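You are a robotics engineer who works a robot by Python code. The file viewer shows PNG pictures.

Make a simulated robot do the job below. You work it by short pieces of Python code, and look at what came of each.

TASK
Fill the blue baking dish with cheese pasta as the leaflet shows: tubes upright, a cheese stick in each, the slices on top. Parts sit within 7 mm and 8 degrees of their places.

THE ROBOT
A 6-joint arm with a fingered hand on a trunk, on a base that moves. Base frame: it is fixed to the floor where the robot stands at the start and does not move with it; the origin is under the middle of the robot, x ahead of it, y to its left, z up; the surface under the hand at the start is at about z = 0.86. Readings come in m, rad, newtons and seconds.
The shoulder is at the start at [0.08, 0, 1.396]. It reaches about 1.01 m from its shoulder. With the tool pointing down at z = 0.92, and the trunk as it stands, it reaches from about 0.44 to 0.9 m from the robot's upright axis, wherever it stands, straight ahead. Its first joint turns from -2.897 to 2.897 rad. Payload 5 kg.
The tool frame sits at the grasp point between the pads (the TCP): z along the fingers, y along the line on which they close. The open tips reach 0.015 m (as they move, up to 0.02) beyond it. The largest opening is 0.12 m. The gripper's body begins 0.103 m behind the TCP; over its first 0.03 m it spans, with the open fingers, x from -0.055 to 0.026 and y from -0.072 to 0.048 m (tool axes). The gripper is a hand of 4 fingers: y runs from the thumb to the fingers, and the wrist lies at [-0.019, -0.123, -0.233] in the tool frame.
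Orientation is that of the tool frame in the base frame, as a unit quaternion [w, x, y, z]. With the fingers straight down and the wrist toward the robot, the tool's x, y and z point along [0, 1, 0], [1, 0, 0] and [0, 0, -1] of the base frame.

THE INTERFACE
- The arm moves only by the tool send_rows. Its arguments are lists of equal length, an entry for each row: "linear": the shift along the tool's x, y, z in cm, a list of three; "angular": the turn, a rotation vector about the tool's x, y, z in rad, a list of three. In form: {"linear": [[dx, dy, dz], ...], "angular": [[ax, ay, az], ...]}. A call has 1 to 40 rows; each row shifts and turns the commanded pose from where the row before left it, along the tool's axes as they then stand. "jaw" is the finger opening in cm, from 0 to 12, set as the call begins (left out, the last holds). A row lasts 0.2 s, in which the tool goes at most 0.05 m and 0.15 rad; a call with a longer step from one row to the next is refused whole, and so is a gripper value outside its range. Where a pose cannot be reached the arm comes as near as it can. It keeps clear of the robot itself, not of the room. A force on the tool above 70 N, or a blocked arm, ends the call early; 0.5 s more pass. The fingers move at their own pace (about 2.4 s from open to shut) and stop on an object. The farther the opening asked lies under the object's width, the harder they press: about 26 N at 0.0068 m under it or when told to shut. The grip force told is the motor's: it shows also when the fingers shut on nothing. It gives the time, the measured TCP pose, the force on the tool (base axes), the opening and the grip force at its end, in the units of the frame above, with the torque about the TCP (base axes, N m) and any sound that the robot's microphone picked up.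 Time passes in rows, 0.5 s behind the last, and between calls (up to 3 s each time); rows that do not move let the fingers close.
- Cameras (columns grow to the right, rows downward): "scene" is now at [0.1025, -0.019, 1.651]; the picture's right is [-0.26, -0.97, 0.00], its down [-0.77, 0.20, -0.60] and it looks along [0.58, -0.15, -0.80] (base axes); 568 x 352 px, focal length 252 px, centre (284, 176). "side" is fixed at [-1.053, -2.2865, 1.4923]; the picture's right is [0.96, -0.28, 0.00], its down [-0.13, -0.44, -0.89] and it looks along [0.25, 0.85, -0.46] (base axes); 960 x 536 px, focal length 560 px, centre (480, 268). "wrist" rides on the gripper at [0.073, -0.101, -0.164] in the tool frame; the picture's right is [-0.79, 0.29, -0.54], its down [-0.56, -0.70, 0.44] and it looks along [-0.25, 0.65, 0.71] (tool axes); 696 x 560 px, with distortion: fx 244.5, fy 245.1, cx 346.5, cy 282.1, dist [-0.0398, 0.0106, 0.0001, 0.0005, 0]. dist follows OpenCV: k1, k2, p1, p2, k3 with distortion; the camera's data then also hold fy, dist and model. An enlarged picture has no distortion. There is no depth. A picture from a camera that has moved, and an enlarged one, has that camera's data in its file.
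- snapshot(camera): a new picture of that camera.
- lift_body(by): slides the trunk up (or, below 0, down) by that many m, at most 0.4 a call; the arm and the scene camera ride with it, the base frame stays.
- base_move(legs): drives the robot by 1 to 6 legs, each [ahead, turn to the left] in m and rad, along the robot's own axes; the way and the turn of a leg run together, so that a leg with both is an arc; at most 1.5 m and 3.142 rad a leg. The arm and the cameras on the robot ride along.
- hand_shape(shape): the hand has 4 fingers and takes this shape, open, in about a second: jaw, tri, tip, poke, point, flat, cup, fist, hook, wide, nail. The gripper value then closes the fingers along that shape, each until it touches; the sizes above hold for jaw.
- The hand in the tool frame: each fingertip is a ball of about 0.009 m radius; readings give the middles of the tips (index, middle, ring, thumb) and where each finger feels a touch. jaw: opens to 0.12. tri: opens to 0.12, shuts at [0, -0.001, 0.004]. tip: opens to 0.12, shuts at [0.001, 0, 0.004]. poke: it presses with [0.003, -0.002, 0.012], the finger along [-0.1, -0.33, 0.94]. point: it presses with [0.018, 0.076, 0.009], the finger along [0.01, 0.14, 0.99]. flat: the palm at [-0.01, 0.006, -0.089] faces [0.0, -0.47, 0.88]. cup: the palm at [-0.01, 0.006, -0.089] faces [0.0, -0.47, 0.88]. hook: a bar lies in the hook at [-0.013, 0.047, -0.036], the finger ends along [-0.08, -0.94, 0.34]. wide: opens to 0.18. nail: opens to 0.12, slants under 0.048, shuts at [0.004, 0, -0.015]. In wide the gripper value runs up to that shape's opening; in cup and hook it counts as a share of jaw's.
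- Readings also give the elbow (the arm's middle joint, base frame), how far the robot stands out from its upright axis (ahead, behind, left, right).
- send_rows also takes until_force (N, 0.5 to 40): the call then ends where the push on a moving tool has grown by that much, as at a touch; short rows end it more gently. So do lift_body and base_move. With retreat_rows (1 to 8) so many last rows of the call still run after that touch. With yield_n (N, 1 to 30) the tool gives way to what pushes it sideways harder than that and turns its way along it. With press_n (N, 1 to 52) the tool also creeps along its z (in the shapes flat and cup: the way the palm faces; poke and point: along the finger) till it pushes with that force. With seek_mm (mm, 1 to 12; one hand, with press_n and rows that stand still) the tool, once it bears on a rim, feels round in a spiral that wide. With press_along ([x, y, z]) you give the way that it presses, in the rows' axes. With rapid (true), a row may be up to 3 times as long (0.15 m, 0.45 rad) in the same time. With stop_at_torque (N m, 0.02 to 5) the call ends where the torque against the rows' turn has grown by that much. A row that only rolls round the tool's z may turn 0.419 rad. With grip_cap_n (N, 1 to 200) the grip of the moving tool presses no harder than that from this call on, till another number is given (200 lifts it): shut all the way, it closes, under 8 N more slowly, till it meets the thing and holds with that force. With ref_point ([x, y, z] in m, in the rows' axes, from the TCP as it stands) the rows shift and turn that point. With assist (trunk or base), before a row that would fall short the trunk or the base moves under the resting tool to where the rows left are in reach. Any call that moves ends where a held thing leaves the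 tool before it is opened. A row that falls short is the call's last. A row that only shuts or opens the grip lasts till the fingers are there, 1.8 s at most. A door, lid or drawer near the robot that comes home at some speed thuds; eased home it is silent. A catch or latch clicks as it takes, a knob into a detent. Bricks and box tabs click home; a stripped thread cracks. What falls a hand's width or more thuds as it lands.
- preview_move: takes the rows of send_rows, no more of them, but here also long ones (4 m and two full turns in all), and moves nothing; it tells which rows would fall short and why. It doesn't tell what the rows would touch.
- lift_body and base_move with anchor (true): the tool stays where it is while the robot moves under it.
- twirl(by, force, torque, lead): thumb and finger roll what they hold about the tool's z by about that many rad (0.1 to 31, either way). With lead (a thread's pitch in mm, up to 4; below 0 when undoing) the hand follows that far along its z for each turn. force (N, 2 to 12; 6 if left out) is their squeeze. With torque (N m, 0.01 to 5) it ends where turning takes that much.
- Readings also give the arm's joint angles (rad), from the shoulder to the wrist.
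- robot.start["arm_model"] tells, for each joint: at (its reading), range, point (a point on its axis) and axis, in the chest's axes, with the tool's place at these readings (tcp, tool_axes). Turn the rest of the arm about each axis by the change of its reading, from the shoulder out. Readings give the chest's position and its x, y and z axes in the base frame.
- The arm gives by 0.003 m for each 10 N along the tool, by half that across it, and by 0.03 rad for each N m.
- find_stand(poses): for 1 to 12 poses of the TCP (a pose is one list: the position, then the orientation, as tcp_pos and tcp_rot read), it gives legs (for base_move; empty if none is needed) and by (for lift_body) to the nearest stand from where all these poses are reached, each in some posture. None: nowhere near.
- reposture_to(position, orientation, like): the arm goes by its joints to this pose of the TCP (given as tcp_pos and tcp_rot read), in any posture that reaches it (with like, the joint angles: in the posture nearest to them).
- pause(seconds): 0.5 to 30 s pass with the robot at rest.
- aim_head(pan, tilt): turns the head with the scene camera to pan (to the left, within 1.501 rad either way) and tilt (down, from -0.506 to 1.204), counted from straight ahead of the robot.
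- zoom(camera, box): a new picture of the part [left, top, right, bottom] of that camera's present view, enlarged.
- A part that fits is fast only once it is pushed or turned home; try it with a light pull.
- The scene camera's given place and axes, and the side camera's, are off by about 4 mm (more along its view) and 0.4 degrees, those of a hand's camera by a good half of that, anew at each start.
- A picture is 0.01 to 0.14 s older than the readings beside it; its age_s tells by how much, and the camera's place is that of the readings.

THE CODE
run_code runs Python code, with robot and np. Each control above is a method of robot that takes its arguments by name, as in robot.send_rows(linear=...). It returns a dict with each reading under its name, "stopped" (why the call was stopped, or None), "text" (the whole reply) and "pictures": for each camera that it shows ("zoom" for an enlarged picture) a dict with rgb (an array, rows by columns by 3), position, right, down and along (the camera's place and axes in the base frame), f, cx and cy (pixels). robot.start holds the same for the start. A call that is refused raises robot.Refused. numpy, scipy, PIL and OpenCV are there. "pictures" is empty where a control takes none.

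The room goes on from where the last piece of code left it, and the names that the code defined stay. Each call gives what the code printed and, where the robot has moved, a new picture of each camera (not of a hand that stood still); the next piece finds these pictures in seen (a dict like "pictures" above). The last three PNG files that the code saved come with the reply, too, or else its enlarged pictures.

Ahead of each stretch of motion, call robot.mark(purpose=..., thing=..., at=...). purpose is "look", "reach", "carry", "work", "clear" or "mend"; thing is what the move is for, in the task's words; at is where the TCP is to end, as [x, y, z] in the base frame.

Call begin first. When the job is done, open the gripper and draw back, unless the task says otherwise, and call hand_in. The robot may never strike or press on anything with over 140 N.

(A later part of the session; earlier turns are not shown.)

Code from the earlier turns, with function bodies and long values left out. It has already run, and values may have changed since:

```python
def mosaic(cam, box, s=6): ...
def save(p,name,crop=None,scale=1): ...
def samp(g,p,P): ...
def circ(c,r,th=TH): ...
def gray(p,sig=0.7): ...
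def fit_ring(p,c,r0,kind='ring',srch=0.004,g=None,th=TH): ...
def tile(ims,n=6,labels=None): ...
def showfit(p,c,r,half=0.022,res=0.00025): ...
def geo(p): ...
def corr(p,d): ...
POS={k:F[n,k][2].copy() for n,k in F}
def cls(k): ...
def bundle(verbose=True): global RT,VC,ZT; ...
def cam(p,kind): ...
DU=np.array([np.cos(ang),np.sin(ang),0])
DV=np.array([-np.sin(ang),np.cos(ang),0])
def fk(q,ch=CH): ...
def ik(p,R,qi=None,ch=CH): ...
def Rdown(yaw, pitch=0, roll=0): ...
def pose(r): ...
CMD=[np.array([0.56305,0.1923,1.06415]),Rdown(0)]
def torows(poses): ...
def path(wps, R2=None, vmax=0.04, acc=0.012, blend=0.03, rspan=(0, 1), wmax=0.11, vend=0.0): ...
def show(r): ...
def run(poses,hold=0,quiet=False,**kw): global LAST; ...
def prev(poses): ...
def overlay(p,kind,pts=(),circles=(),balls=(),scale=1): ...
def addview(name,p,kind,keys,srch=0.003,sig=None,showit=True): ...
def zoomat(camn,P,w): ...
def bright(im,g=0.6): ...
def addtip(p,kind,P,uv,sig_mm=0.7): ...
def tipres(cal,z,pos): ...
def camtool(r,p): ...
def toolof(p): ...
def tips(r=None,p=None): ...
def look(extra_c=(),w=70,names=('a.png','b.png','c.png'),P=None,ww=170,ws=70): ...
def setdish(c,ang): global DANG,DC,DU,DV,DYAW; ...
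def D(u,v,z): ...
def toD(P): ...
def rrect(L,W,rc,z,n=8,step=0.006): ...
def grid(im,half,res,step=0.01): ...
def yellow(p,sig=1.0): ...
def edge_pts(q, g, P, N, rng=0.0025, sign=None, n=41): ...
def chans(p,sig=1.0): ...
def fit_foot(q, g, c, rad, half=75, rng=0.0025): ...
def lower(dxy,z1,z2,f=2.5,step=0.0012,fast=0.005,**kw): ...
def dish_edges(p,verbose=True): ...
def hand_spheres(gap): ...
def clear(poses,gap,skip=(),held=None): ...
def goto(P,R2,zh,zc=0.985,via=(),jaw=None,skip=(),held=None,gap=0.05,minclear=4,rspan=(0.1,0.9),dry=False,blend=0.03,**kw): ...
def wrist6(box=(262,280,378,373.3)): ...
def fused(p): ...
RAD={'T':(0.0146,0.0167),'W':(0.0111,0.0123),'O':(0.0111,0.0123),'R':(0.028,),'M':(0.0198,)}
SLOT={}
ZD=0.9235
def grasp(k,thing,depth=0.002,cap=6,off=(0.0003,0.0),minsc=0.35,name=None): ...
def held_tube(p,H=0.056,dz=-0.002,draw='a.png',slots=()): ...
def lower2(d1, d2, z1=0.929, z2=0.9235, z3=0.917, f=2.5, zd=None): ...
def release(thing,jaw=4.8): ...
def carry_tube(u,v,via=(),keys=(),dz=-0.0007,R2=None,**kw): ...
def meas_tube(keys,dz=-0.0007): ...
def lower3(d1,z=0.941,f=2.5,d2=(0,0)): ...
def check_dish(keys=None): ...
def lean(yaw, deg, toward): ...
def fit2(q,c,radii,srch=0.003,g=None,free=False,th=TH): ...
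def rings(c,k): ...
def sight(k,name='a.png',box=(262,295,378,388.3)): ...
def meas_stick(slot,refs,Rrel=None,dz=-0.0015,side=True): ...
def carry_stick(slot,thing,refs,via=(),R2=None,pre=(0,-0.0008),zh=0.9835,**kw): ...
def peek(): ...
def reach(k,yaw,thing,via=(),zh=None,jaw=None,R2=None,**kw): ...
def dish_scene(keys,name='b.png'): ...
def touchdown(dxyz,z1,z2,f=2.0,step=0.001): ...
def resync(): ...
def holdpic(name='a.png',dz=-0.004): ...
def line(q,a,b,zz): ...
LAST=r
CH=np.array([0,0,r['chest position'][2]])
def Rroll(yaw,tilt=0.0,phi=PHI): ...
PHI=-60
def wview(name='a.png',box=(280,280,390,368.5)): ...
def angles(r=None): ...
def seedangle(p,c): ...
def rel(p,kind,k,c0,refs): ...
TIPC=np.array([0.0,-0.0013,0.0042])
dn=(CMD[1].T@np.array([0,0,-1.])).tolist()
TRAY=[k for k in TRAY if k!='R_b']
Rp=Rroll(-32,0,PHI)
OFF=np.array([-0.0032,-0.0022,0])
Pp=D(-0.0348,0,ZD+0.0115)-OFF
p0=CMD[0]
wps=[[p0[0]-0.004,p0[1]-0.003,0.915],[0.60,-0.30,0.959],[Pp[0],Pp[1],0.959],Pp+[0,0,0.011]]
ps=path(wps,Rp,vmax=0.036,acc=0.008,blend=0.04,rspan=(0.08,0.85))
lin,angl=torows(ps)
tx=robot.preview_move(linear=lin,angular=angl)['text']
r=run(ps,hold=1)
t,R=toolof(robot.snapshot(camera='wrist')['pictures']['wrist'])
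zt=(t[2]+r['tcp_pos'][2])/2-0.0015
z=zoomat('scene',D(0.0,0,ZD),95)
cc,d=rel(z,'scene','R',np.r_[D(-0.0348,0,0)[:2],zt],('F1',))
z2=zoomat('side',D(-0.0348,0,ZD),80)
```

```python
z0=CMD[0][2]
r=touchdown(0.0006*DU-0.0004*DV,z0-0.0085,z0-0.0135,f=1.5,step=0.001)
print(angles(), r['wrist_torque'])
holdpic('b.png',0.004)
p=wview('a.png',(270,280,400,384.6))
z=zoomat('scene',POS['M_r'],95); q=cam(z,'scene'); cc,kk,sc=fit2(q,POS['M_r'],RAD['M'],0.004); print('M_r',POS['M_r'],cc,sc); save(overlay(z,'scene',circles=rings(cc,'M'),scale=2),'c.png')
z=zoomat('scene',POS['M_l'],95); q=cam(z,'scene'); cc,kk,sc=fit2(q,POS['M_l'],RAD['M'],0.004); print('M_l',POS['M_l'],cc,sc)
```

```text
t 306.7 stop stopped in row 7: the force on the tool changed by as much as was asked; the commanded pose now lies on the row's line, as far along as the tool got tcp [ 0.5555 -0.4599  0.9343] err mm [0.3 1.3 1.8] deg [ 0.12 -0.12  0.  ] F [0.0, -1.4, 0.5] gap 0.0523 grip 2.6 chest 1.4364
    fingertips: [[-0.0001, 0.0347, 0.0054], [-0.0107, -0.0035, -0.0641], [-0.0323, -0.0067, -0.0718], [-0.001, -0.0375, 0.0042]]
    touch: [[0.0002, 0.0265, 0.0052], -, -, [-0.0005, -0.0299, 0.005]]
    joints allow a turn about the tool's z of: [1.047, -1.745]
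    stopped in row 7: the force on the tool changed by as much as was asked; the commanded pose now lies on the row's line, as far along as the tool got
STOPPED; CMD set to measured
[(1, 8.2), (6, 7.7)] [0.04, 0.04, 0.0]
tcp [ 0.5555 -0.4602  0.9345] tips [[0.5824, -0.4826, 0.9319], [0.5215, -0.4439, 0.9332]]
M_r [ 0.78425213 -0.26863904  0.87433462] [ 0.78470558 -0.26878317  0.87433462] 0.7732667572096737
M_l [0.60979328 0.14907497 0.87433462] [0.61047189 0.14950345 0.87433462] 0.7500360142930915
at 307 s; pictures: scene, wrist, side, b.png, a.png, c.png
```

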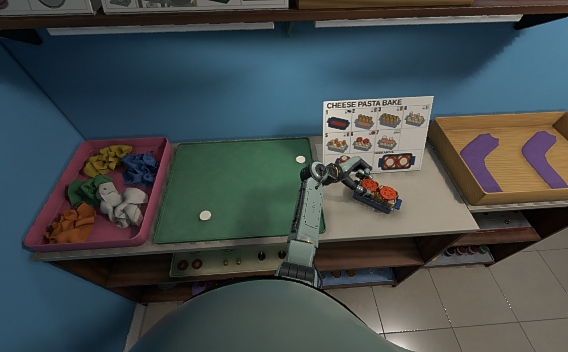

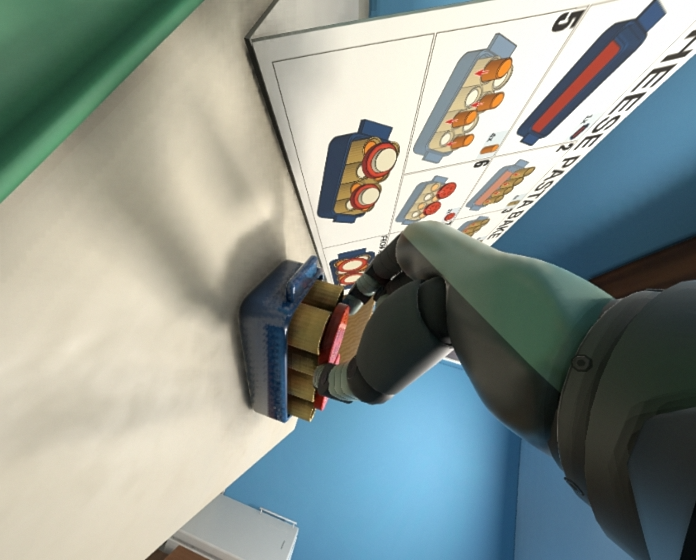

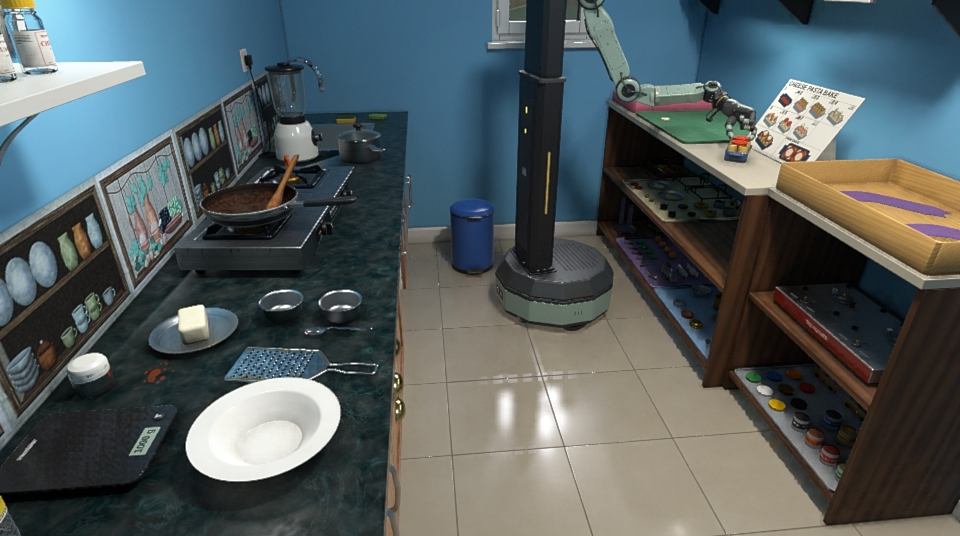

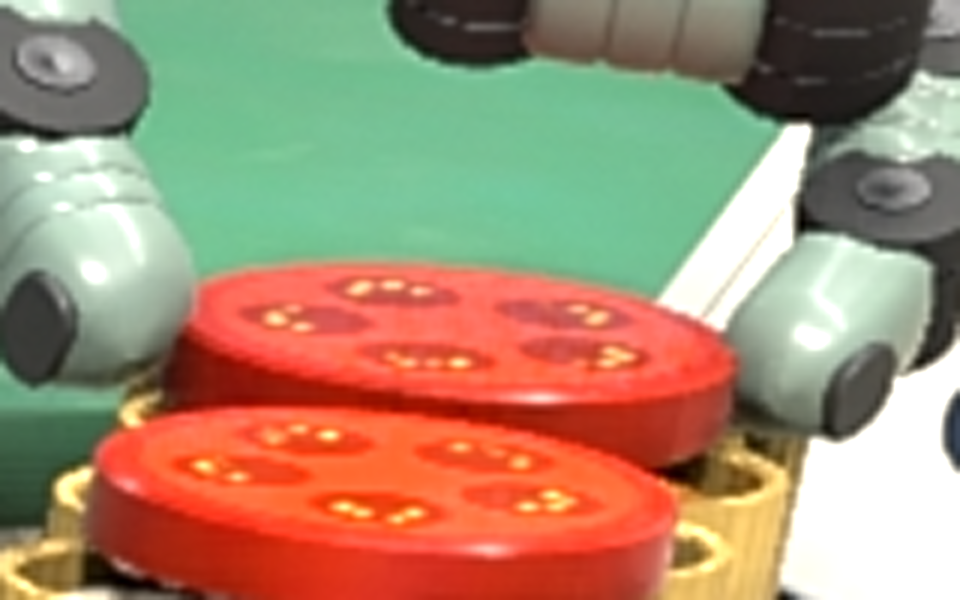

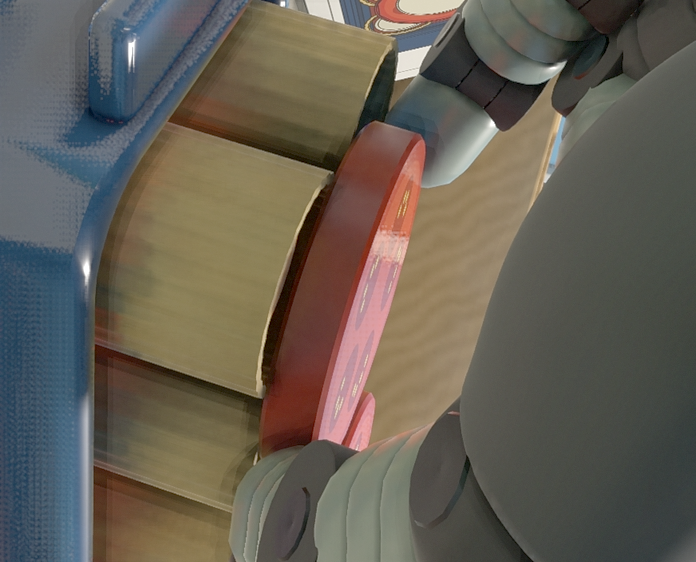

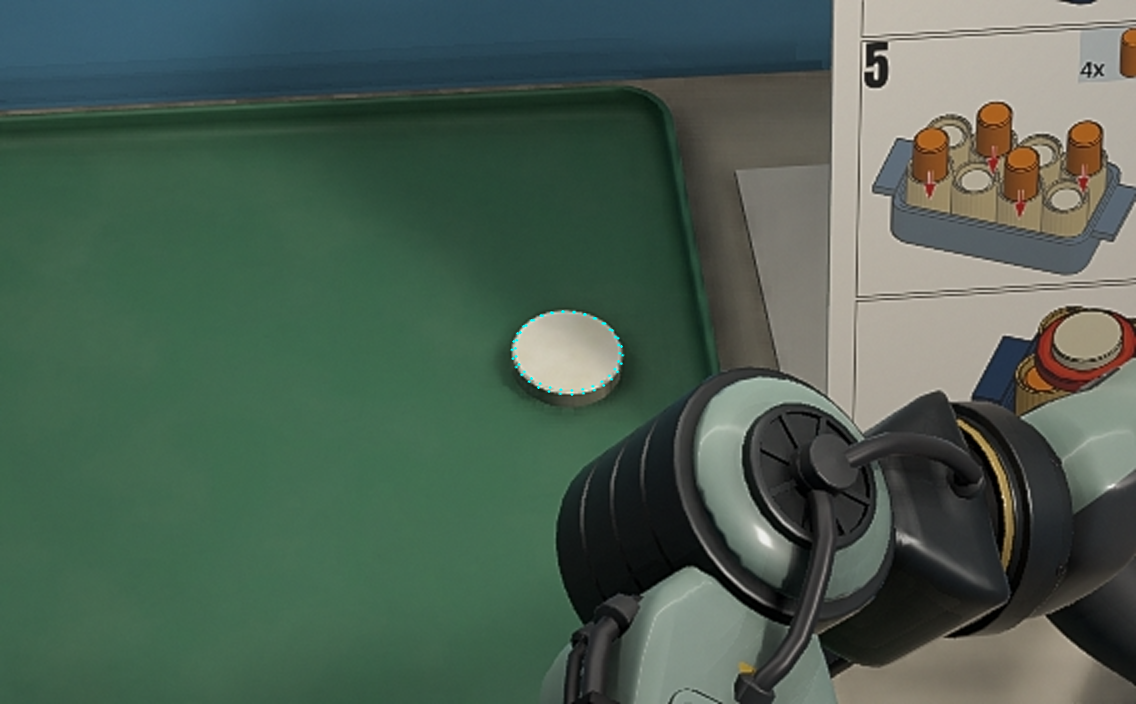

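```python
ps_=robot.snapshot(camera='scene')['pictures']['scene']; q=cam(ps_,'scene')
z=robot.zoom(camera='scene',box=[90,125,290,249])['pictures']['zoom']; qz=cam(z,'scene')
pts=[[x,y,0.93] for x in np.arange(0.45,0.95,0.05) for y in (0.3,0.35,0.4)]
save(overlay(z,'scene',pts=pts,scale=2),'a.png')
z2=zoomat('side',np.array([0.6,0.3,0.9]),200); save(overlay(z2,'side',pts=[[0.55,0.35,zz] for zz in (0.86,0.88,0.9,0.92,0.94,0.96)]),'b.png')
for k,ys in (('M_r',(-20,-10,0,10,20)),('M_l',(15,25,35,45))):
    for yw in ys:
        P=np.r_[POS[k][:2],0.876]; R=Rroll(yw,0,PHI)
        qq,e=ik(P,R,LAST['joint angles'],CH); pts=fk(qq,CH)[2]
        print(k,yw,qq.round(2),round(e*1000,1),'cam',(P+R@[0.0765,-0.11,-0.174]).round(3),'wrist',pts[5].round(2),'elbow',pts[3].round(2),clear([(P,R),(P,R)],0.05,skip=(k,)))
```

```text
M_r -20 [ 0.09  0.9   0.    0.21 -1.36 -0.93  0.66] 21.0 cam [ 0.746 -0.053  0.897] wrist [ 0.71 -0.05  1.02] elbow [ 0.42 -0.03  1.21] {'leaflet': 54, 'wall': 73, 'M_l': 191}
M_r -10 [ 0.09  0.87  0.    0.21 -1.44 -0.84  0.64] 0.8 cam [ 0.709 -0.063  0.897] wrist [ 0.7  -0.06  1.01] elbow [ 0.42 -0.03  1.2 ] {'leaflet': 60, 'wall': 78, 'M_l': 185}
M_r 0 [ 0.13  0.61  0.    0.74 -1.2  -0.71  0.2 ] 0.0 cam [ 0.674 -0.08   0.897] wrist [ 0.66 -0.08  1.01] elbow [ 0.34 -0.03  1.12] {'leaflet': 60, 'wall': 84, 'M_l': 191}
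M_r 10 [ 0.18  0.5   0.    0.93 -1.   -0.55 -0.09] 0.0 cam [ 0.643 -0.102  0.897] wrist [ 0.63 -0.1   1.01] elbow [ 0.3  -0.04  1.1 ] {'leaflet': 54, 'wall': 92, 'M_l': 207}
M_r 20 [ 0.24  0.43  0.    1.04 -0.66 -0.4  -0.51] 0.0 cam [ 0.616 -0.129  0.897] wrist [ 0.6  -0.13  1.01] elbow [ 0.28 -0.05  1.08] {'leaflet': 49, 'wall': 97, 'M_l': 232}
M_l 15 [-0.7   0.23  0.    1.34 -1.15 -1.31  0.22] 0.0 cam [0.455 0.303 0.897] wrist [0.44 0.3  1.01] elbow [0.18 0.08 1.05] {'wall': 342, 'M_r': 411, 'leaflet': 463}
M_l 25 [-0.68  0.13  0.    1.47 -1.1  -1.15  0.1 ] 0.0 cam [0.43  0.274 0.897] wrist [0.42 0.27 1.01] elbow [0.15 0.06 1.04] {'wall': 346, 'M_r': 417, 'leaflet': 457}
M_l 35 [-0.64  0.04  0.    1.58 -1.03 -0.97 -0.04] 0.0 cam [0.411 0.241 0.897] wrist [0.4  0.24 1.01] elbow [0.12 0.03 1.03] {'wall': 352, 'M_r': 414, 'leaflet': 452}
M_l 45 [-0.57 -0.04  0.    1.67 -0.89 -0.78 -0.22] 0.0 cam [0.398 0.205 0.897] wrist [0.39 0.2  1.01] elbow [0.1  0.01 1.03] {'wall': 359, 'M_r': 408, 'leaflet': 447}
at 307 s; pictures: a.png, b.png
```

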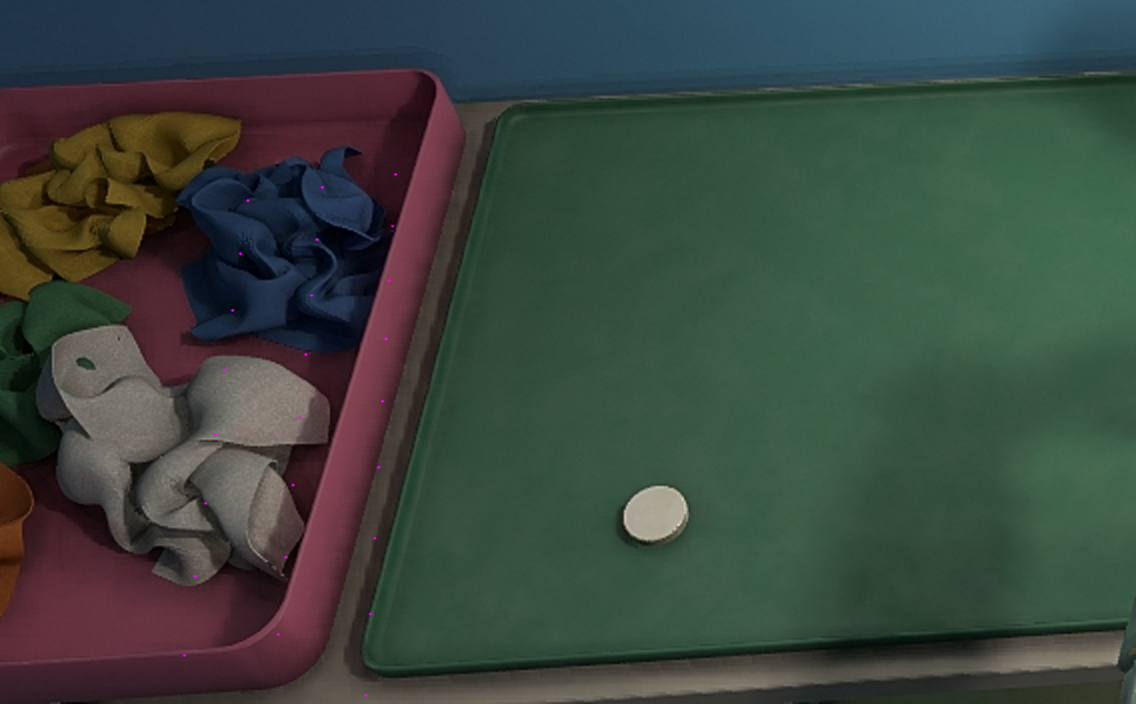

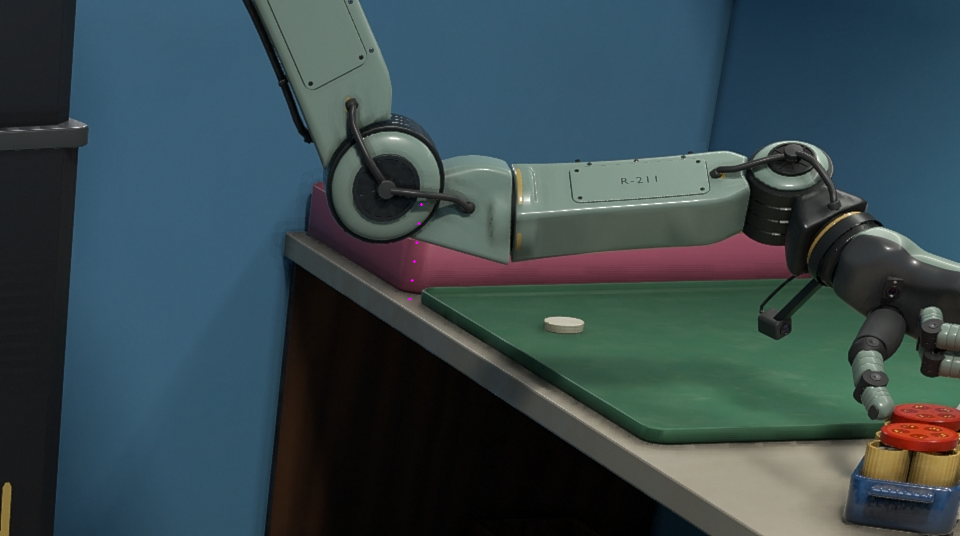

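```python
Rg=Rroll(3,0,PHI); Pg=np.r_[POS['M_r'][:2],0.8748]-Rg@TIPC
p0=CMD[0]
wps=[[p0[0],p0[1],0.966],[0.595,-0.30,0.962],[0.70,-0.255,0.925],Pg+[-0.004,0,0.03],Pg+[0,0,0.014]]
ps=path(wps,Rg,vmax=0.044,acc=0.012,blend=0.035,rspan=(0.1,0.85)); c=clear(ps,0.064,skip=('M_r',)); print(len(ps),c)
print([ (p-p0).round(3).tolist() for p,_ in ps[:4]])
lin,angl=torows(ps); tx=robot.preview_move(linear=lin,angular=angl)['text']; print(tx)
assert tx.startswith('every row') and min(c.values())>25
release('tomato slice',6.3)
robot.mark(purpose='reach',thing='white cheese slice',at=Pg.tolist())
r=run(ps,hold=1); print(r['joint angles'])
p=wview('a.png',(270,280,400,384.6)); save(overlay(p,'wrist',circles=rings(POS['M_r'],'M')),'a.png')
t,R=toolof(p); tp=t+np.array(LAST['fingertips'])[[0,3]]@R.T
z=zoomat('scene',POS['M_r'],60); save(overlay(z,'scene',circles=rings(POS['M_r'],'M'),balls=tp,scale=2),'b.png')
z=zoomat('scene',D(0.0,0,ZD),95)
for u in (-0.0348,0.0348):
    cc,kk,sc=fit2(cam(z,'scene'),D(u,0,ZD+0.009),RAD['R'],0.004); print((toD(cc)*1000).round(1),sc,seedangle(cam(z,'scene'),cc))
save(overlay(z,'scene',circles=rings(D(0.0348,0,ZD+0.009),'R')+rings(D(-0.0348,0,ZD+0.009),'R'),scale=2),'c.png')
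```

```text
13 {'leaflet': 47, 'wall': 81, 'M_l': 190}
[[0.0, 0.001, 0.008], [0.002, 0.009, 0.024], [0.009, 0.037, 0.03], [0.019, 0.076, 0.029]]
every row is in reach
fingertips at the last pose, as now bent (base frame): [[0.82, -0.266, 0.887], [0.779, -0.215, 0.931], [0.777, -0.218, 0.954], [0.748, -0.27, 0.888]]
t 311.4 stop None tcp [ 0.7836 -0.264   0.8905] err mm [-1.8  0.9 -0.4] deg [-0.13 -0.15 -0.01] F [-0.3, 0.0, 0.7] gap 0.0632 grip 0.0 chest 1.4364
    fingertips: [[-0.0006, 0.0397, 0.0047], [-0.0115, -0.0041, -0.0561], [-0.033, -0.0075, -0.0649], [0.0002, -0.0421, 0.0045]]
    joints allow a turn about the tool's z of: [0.524, -1.047]
[0.136, 0.55, 0.0, 0.878, -1.101, -0.691, 0.054]
tcp [ 0.7847 -0.2645  0.8907] tips [[0.8246, -0.2668, 0.8889], [0.7429, -0.2706, 0.8881]]
[-34.9  -1.5 932.5] 0.938664738587822 4.127835706666213
[3.510e+01 2.000e-01 9.325e+02] 0.9432259069092879 12.357860719544616
at 311 s; pictures: scene, wrist, side, a.png, b.png, c.png
```

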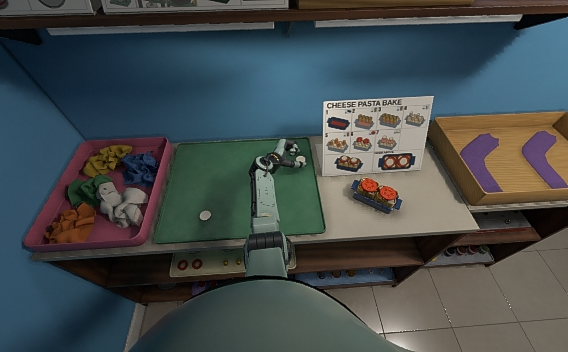

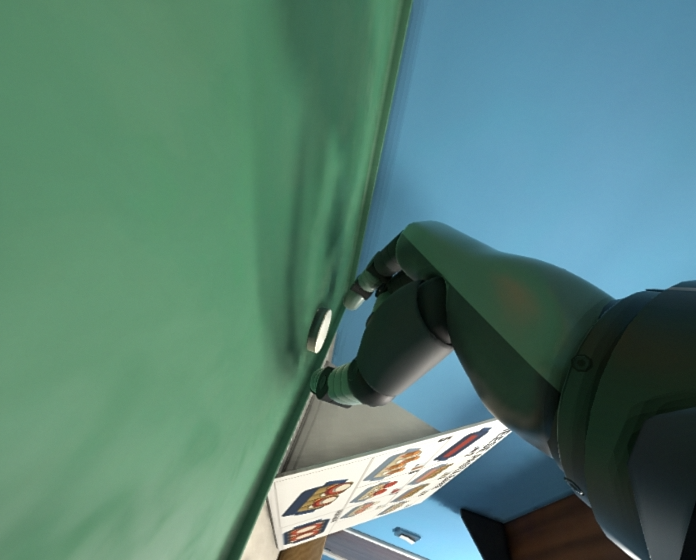

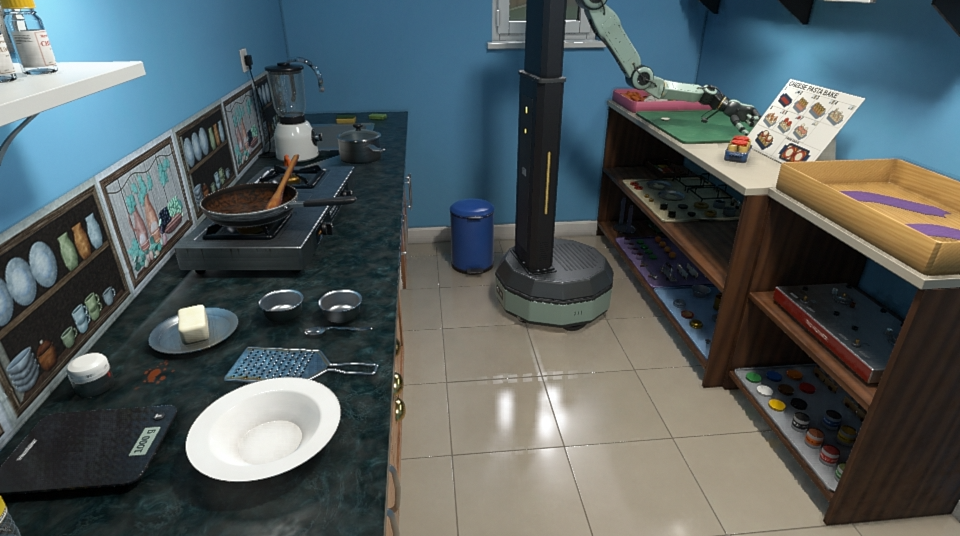

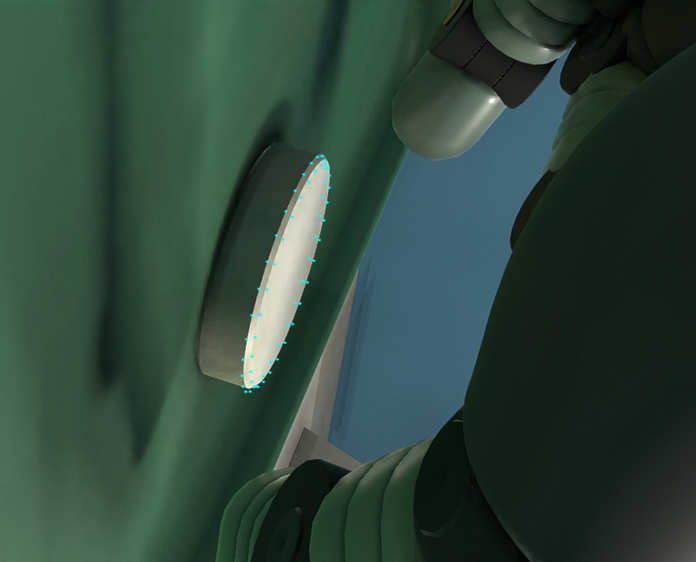

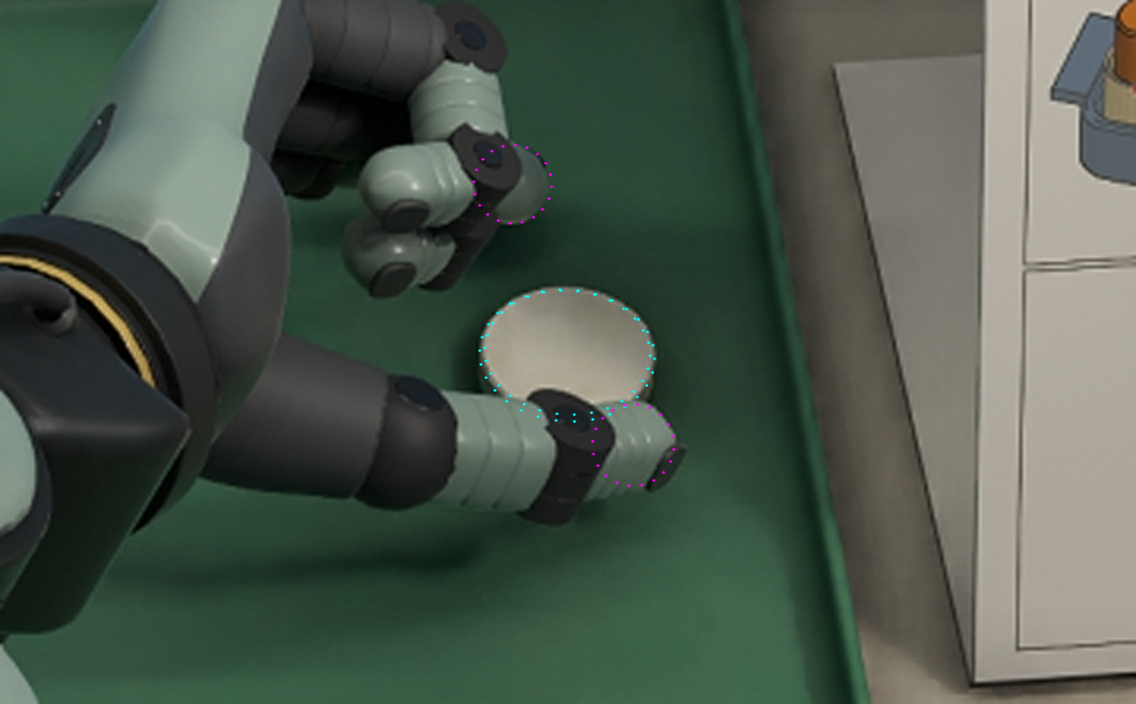

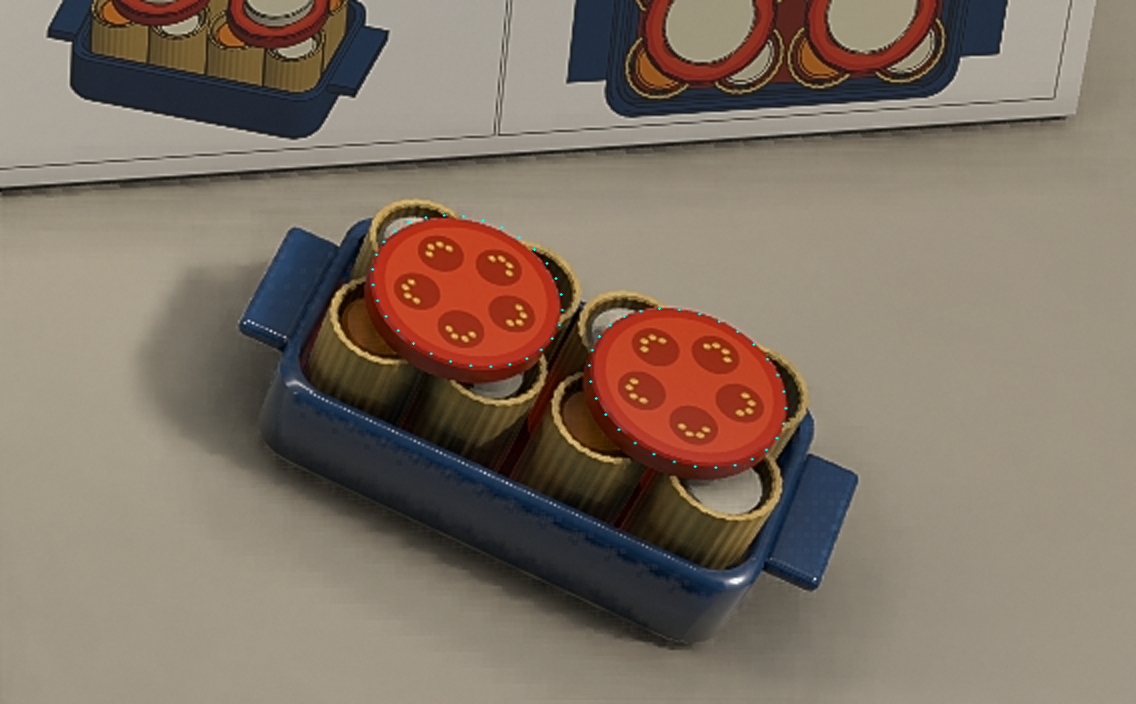

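```python
dn=(CMD[1].T@np.array([0,0,-1.])).tolist()
p0=CMD[0].copy(); R=CMD[1]
r=run([(p0+[0.0004*i/4,0,-dz/1000],R) for i,dz in enumerate((3,6.5,9.5,11),1)],hold=6,press_n=4,press_along=dn,jaw=4.6)
print(tips().round(4)[[0,3]], r['wrist_torque'])
p=wview('a.png',(270,280,400,384.6))
z=zoomat('scene',POS['M_r'],60); save(z['rgb'],'c.png')
```

```text
t 313.8 stop None tcp [ 0.7843 -0.264   0.8759] err mm [-1.5  0.9 -4. ] deg [-0.27 -0.15 -0.01] F [0.3, 0.1, 4.7] gap 0.0453 grip 0.1 chest 1.4373
    mean force: [-0.23, 0.27, 2.75]
    fingertips: [[-0.0002, 0.0312, 0.0049], [-0.011, -0.0042, -0.0547], [-0.033, -0.0075, -0.0649], [-0.0002, -0.0331, 0.0027]]
    touch: [[0.0046, 0.034, 0.0147], -, -, [0.0038, -0.0364, 0.014]]
    joints allow a turn about the tool's z of: [0.349, -1.047]
[[ 0.8163 -0.2667  0.8733]
 [ 0.752  -0.2681  0.874 ]] [-0.04, -0.01, -0.03]
tcp [ 0.785  -0.2643  0.8771] tips [[0.8164, -0.2671, 0.875], [0.7521, -0.2684, 0.8757]]
at 314 s; pictures: scene, wrist, side, a.png, c.png
```

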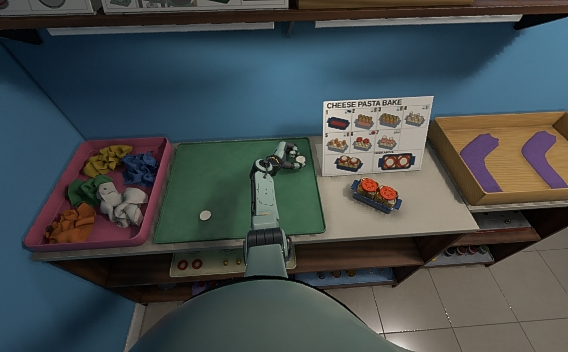

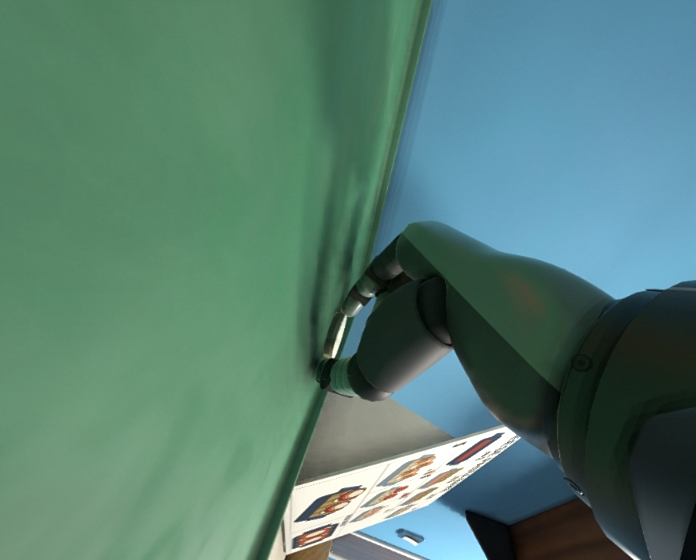

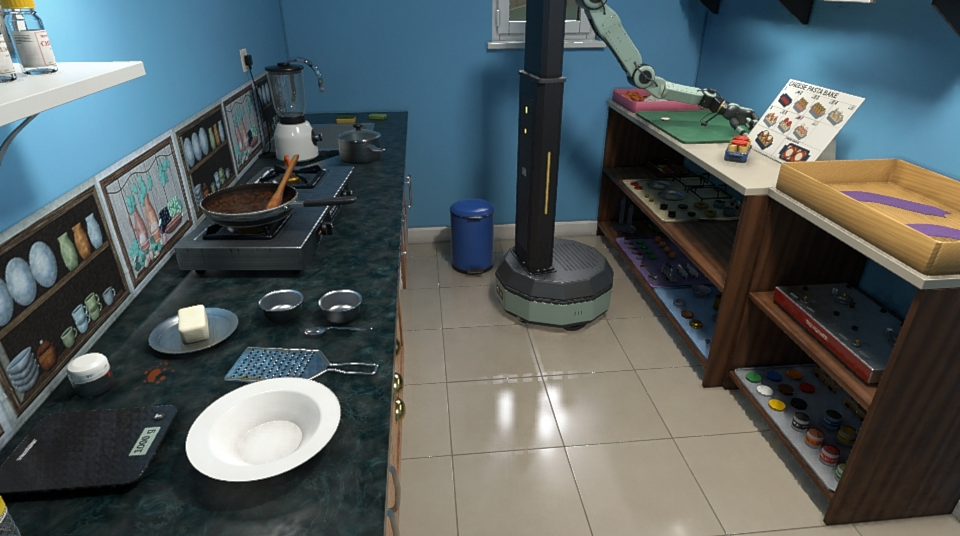

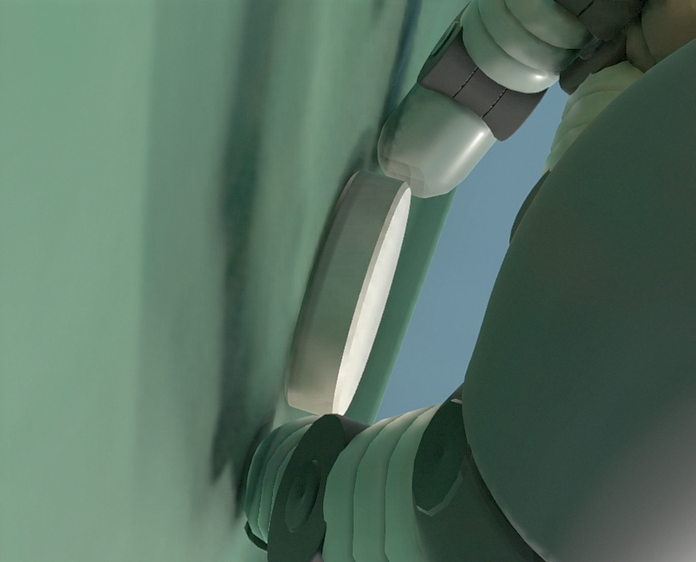

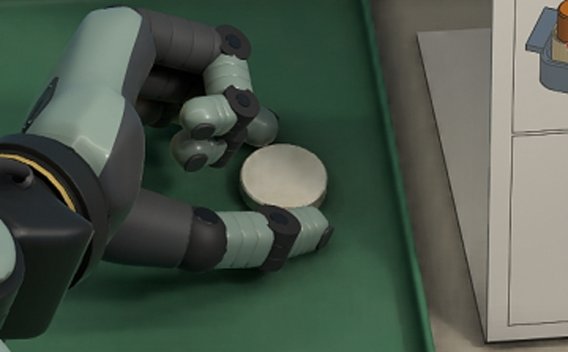

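```python
r=run([],hold=6,press_n=3,press_along=dn,jaw=0,grip_cap_n=3)
ft=np.array(r['fingertips']); assert 0.050<ft[0,1]-ft[3,1]<0.060 and r['grip_force']>2
resync(); CMD[0][2]-=0.0015
robot.mark(purpose='carry',thing='white cheese slice',at=D(0.0348,0,0.945).tolist())
p0=CMD[0].copy(); R=CMD[1]
r=run([(p0+[0,0,dz/1000],R) for dz in (1.2,2.8,5,8,11.5,15)],hold=1)
print(tips().round(4)[[0,3]],angles())
holdpic('b.png',0.004)
p=wview('a.png',(270,280,400,384.6))
```

```text
t 315.3 stop None tcp [ 0.7843 -0.2643  0.8762] err mm [-1.5  0.6 -3.7] deg [-0.15 -0.4   0.04] F [-0.5, -0.5, 5.6] gap 0.0359 grip 2.9 chest 1.4373
    mean force: [0.62, 0.23, 3.48]
    fingertips: [[-0.0003, 0.0268, 0.0042], [-0.0103, -0.0055, -0.0609], [-0.0335, -0.0081, -0.0711], [-0.0012, -0.0295, 0.0031]]
    touch: [[0.0039, 0.0238, 0.011], -, -, [0.0012, -0.0227, 0.005]]
    joints allow a turn about the tool's z of: [0.349, -1.047]
t 316.9 stop None tcp [ 0.7857 -0.2633  0.8895] err mm [-0.1  1.6 -0.2] deg [-0.2  -0.22  0.03] F [-1.0, -0.6, 0.3] gap 0.0357 grip 2.5 chest 1.4373
    fingertips: [[0.0011, 0.026, 0.0048], [-0.012, -0.0059, -0.062], [-0.0327, -0.0071, -0.0719], [-0.0002, -0.0289, 0.0025]]
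    touch: [[0.0011, 0.0189, 0.0051], -, -, [0.0014, -0.021, 0.0041]]
    joints allow a turn about the tool's z of: [0.524, -1.047]
[[ 0.8104 -0.2669  0.8875]
 [ 0.7555 -0.2684  0.8896]] [(1, 7.1), (15, 8.2)]
tcp [ 0.7852 -0.2643  0.89  ] tips [[0.8114, -0.2666, 0.8867], [0.7565, -0.2681, 0.8888]]
at 317 s; pictures: scene, wrist, side, b.png, a.png
```

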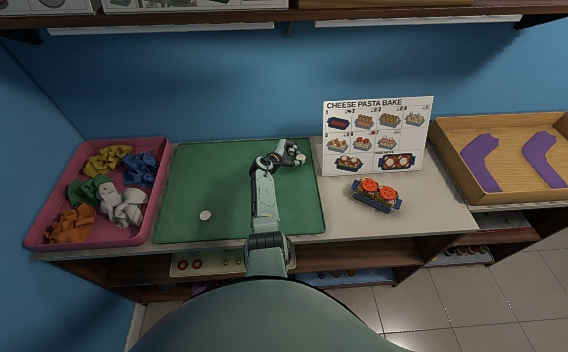

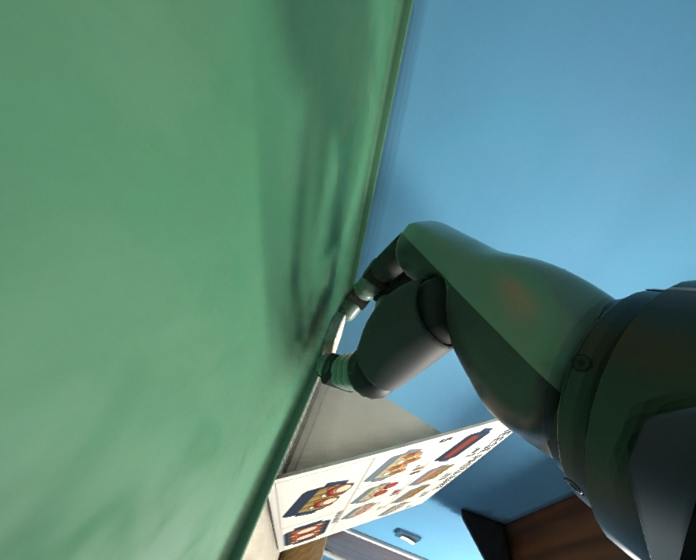

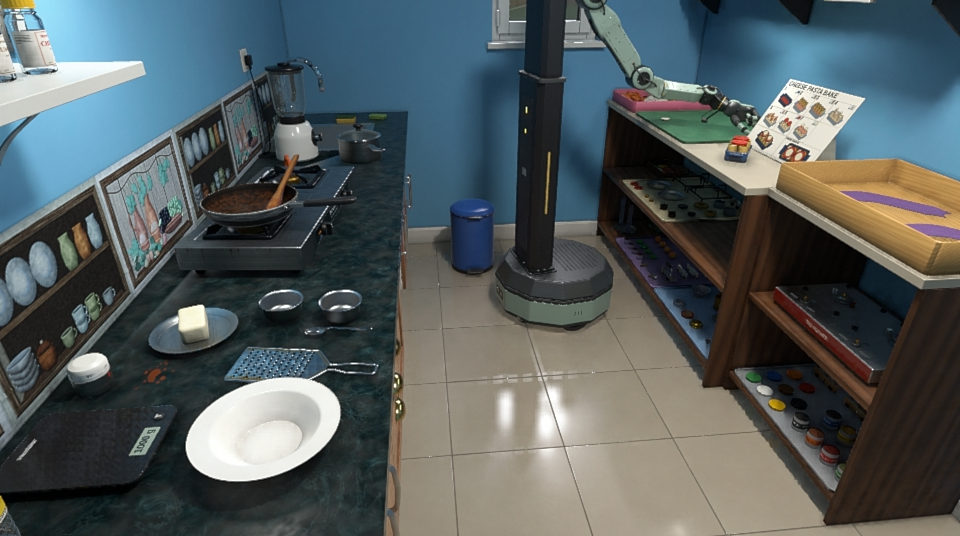

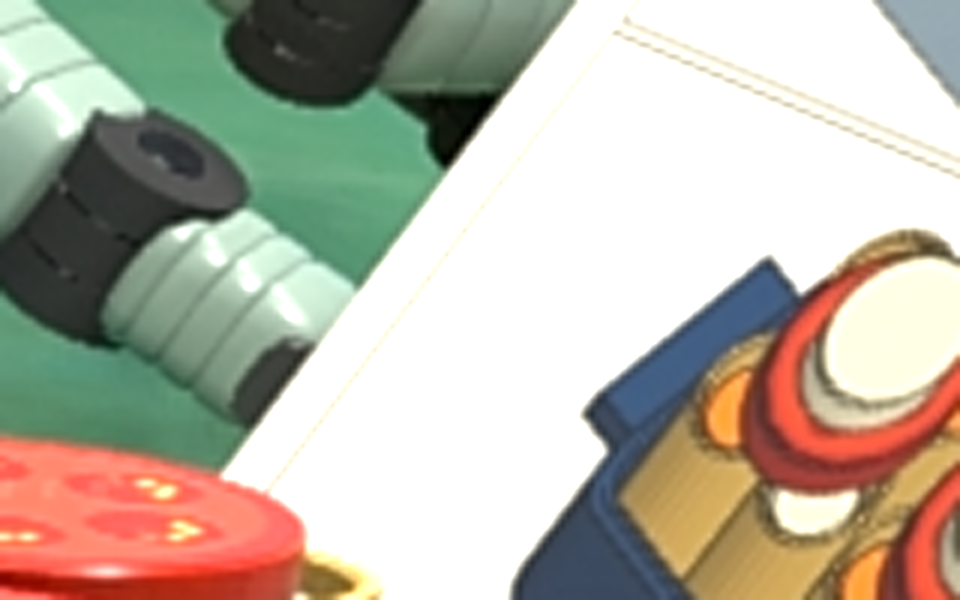

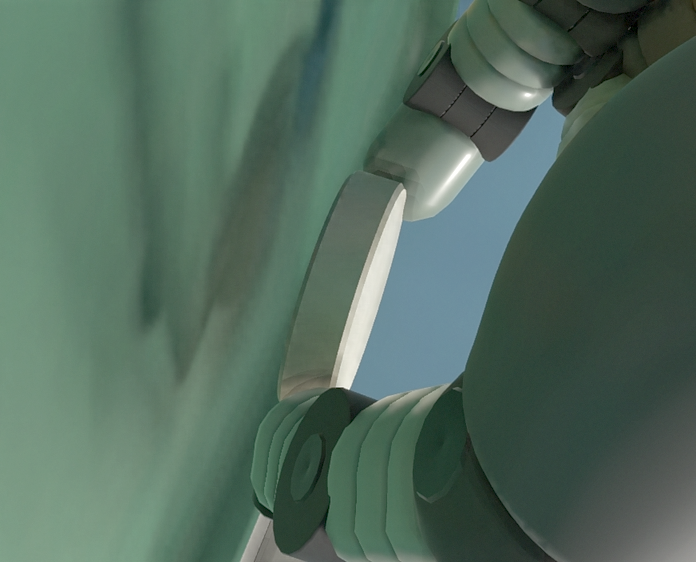

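```python
TRAY=[k for k in TRAY if k!='M_r']
Rp=Rroll(-22,0,PHI); OFF=np.array([-0.0027,-0.0035,0]); ZT=ZD+0.009
Pp=D(0.0350,0,ZT+0.0115)-OFF
p0=CMD[0]
wps=[[p0[0]-0.006,p0[1]+0.002,0.912],[0.70,-0.255,0.94],[0.585,-0.31,0.969],[Pp[0],Pp[1],0.969],Pp+[0,0,0.010]]
ps=path(wps,Rp,vmax=0.036,acc=0.008,blend=0.04,rspan=(0.1,0.85)); c=clear(ps,0.038); print(len(ps),c)
lin,angl=torows(ps); tx=robot.preview_move(linear=lin,angular=angl)['text']; print(tx)
assert tx.startswith('every row') and min(c.values())>25
r=run(ps,hold=1); print(angles())
t,R=toolof(robot.snapshot(camera='wrist')['pictures']['wrist']); zt=(t[2]+r['tcp_pos'][2])/2-0.0022
z=zoomat('scene',D(0.0,0,ZD),95)
cc,kk,sc=fit2(cam(z,'scene'),np.r_[D(0.035,0,0)[:2],zt],RAD['M'],0.004); print((toD(cc)*1000).round(1),sc)
save(overlay(z,'scene',circles=rings(cc,'M')+rings(D(0.0351,0.0002,ZT),'R'),scale=2),'a.png')
z2=zoomat('side',D(0.0348,0,ZD),80); save(overlay(z2,'side',circles=rings(cc,'M')+rings(D(0.0351,0.0002,ZT),'R')),'b.png')
p=wview('c.png',(270,280,400,384.6))
```

```text
17 {'leaflet': 54, 'wall': 91, 'M_l': 191}
every row is in reach
fingertips at the last pose, as now bent (base frame): [[0.527, -0.52, 0.95], [0.518, -0.461, 0.994], [0.515, -0.462, 1.018], [0.476, -0.499, 0.952]]
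t 320.8 stop None tcp [ 0.5037 -0.5068  0.9539] err mm [-1.6  1.7 -0.1] deg [ 0.09 -0.13  0.13] F [0.2, -0.2, 1.5] gap 0.0359 grip 2.6 chest 1.4373
    fingertips: [[0.0011, 0.026, 0.0048], [-0.012, -0.0059, -0.062], [-0.0327, -0.0071, -0.0719], [-0.0002, -0.0289, 0.0025]]
    touch: [[0.0009, 0.0193, 0.0048], -, -, [0.0017, -0.0211, 0.0044]]
    joints allow a turn about the tool's z of: [1.571, -2.094]
[(-1, 6.7), (18, 8.2)]
[ 35.6  -1.8 951.5] 0.5497702735420211
tcp [ 0.5044 -0.5072  0.9538] tips [[0.5272, -0.5203, 0.9504], [0.4768, -0.4985, 0.9527]]
at 321 s; pictures: scene, wrist, side, a.png, b.png, c.png
```

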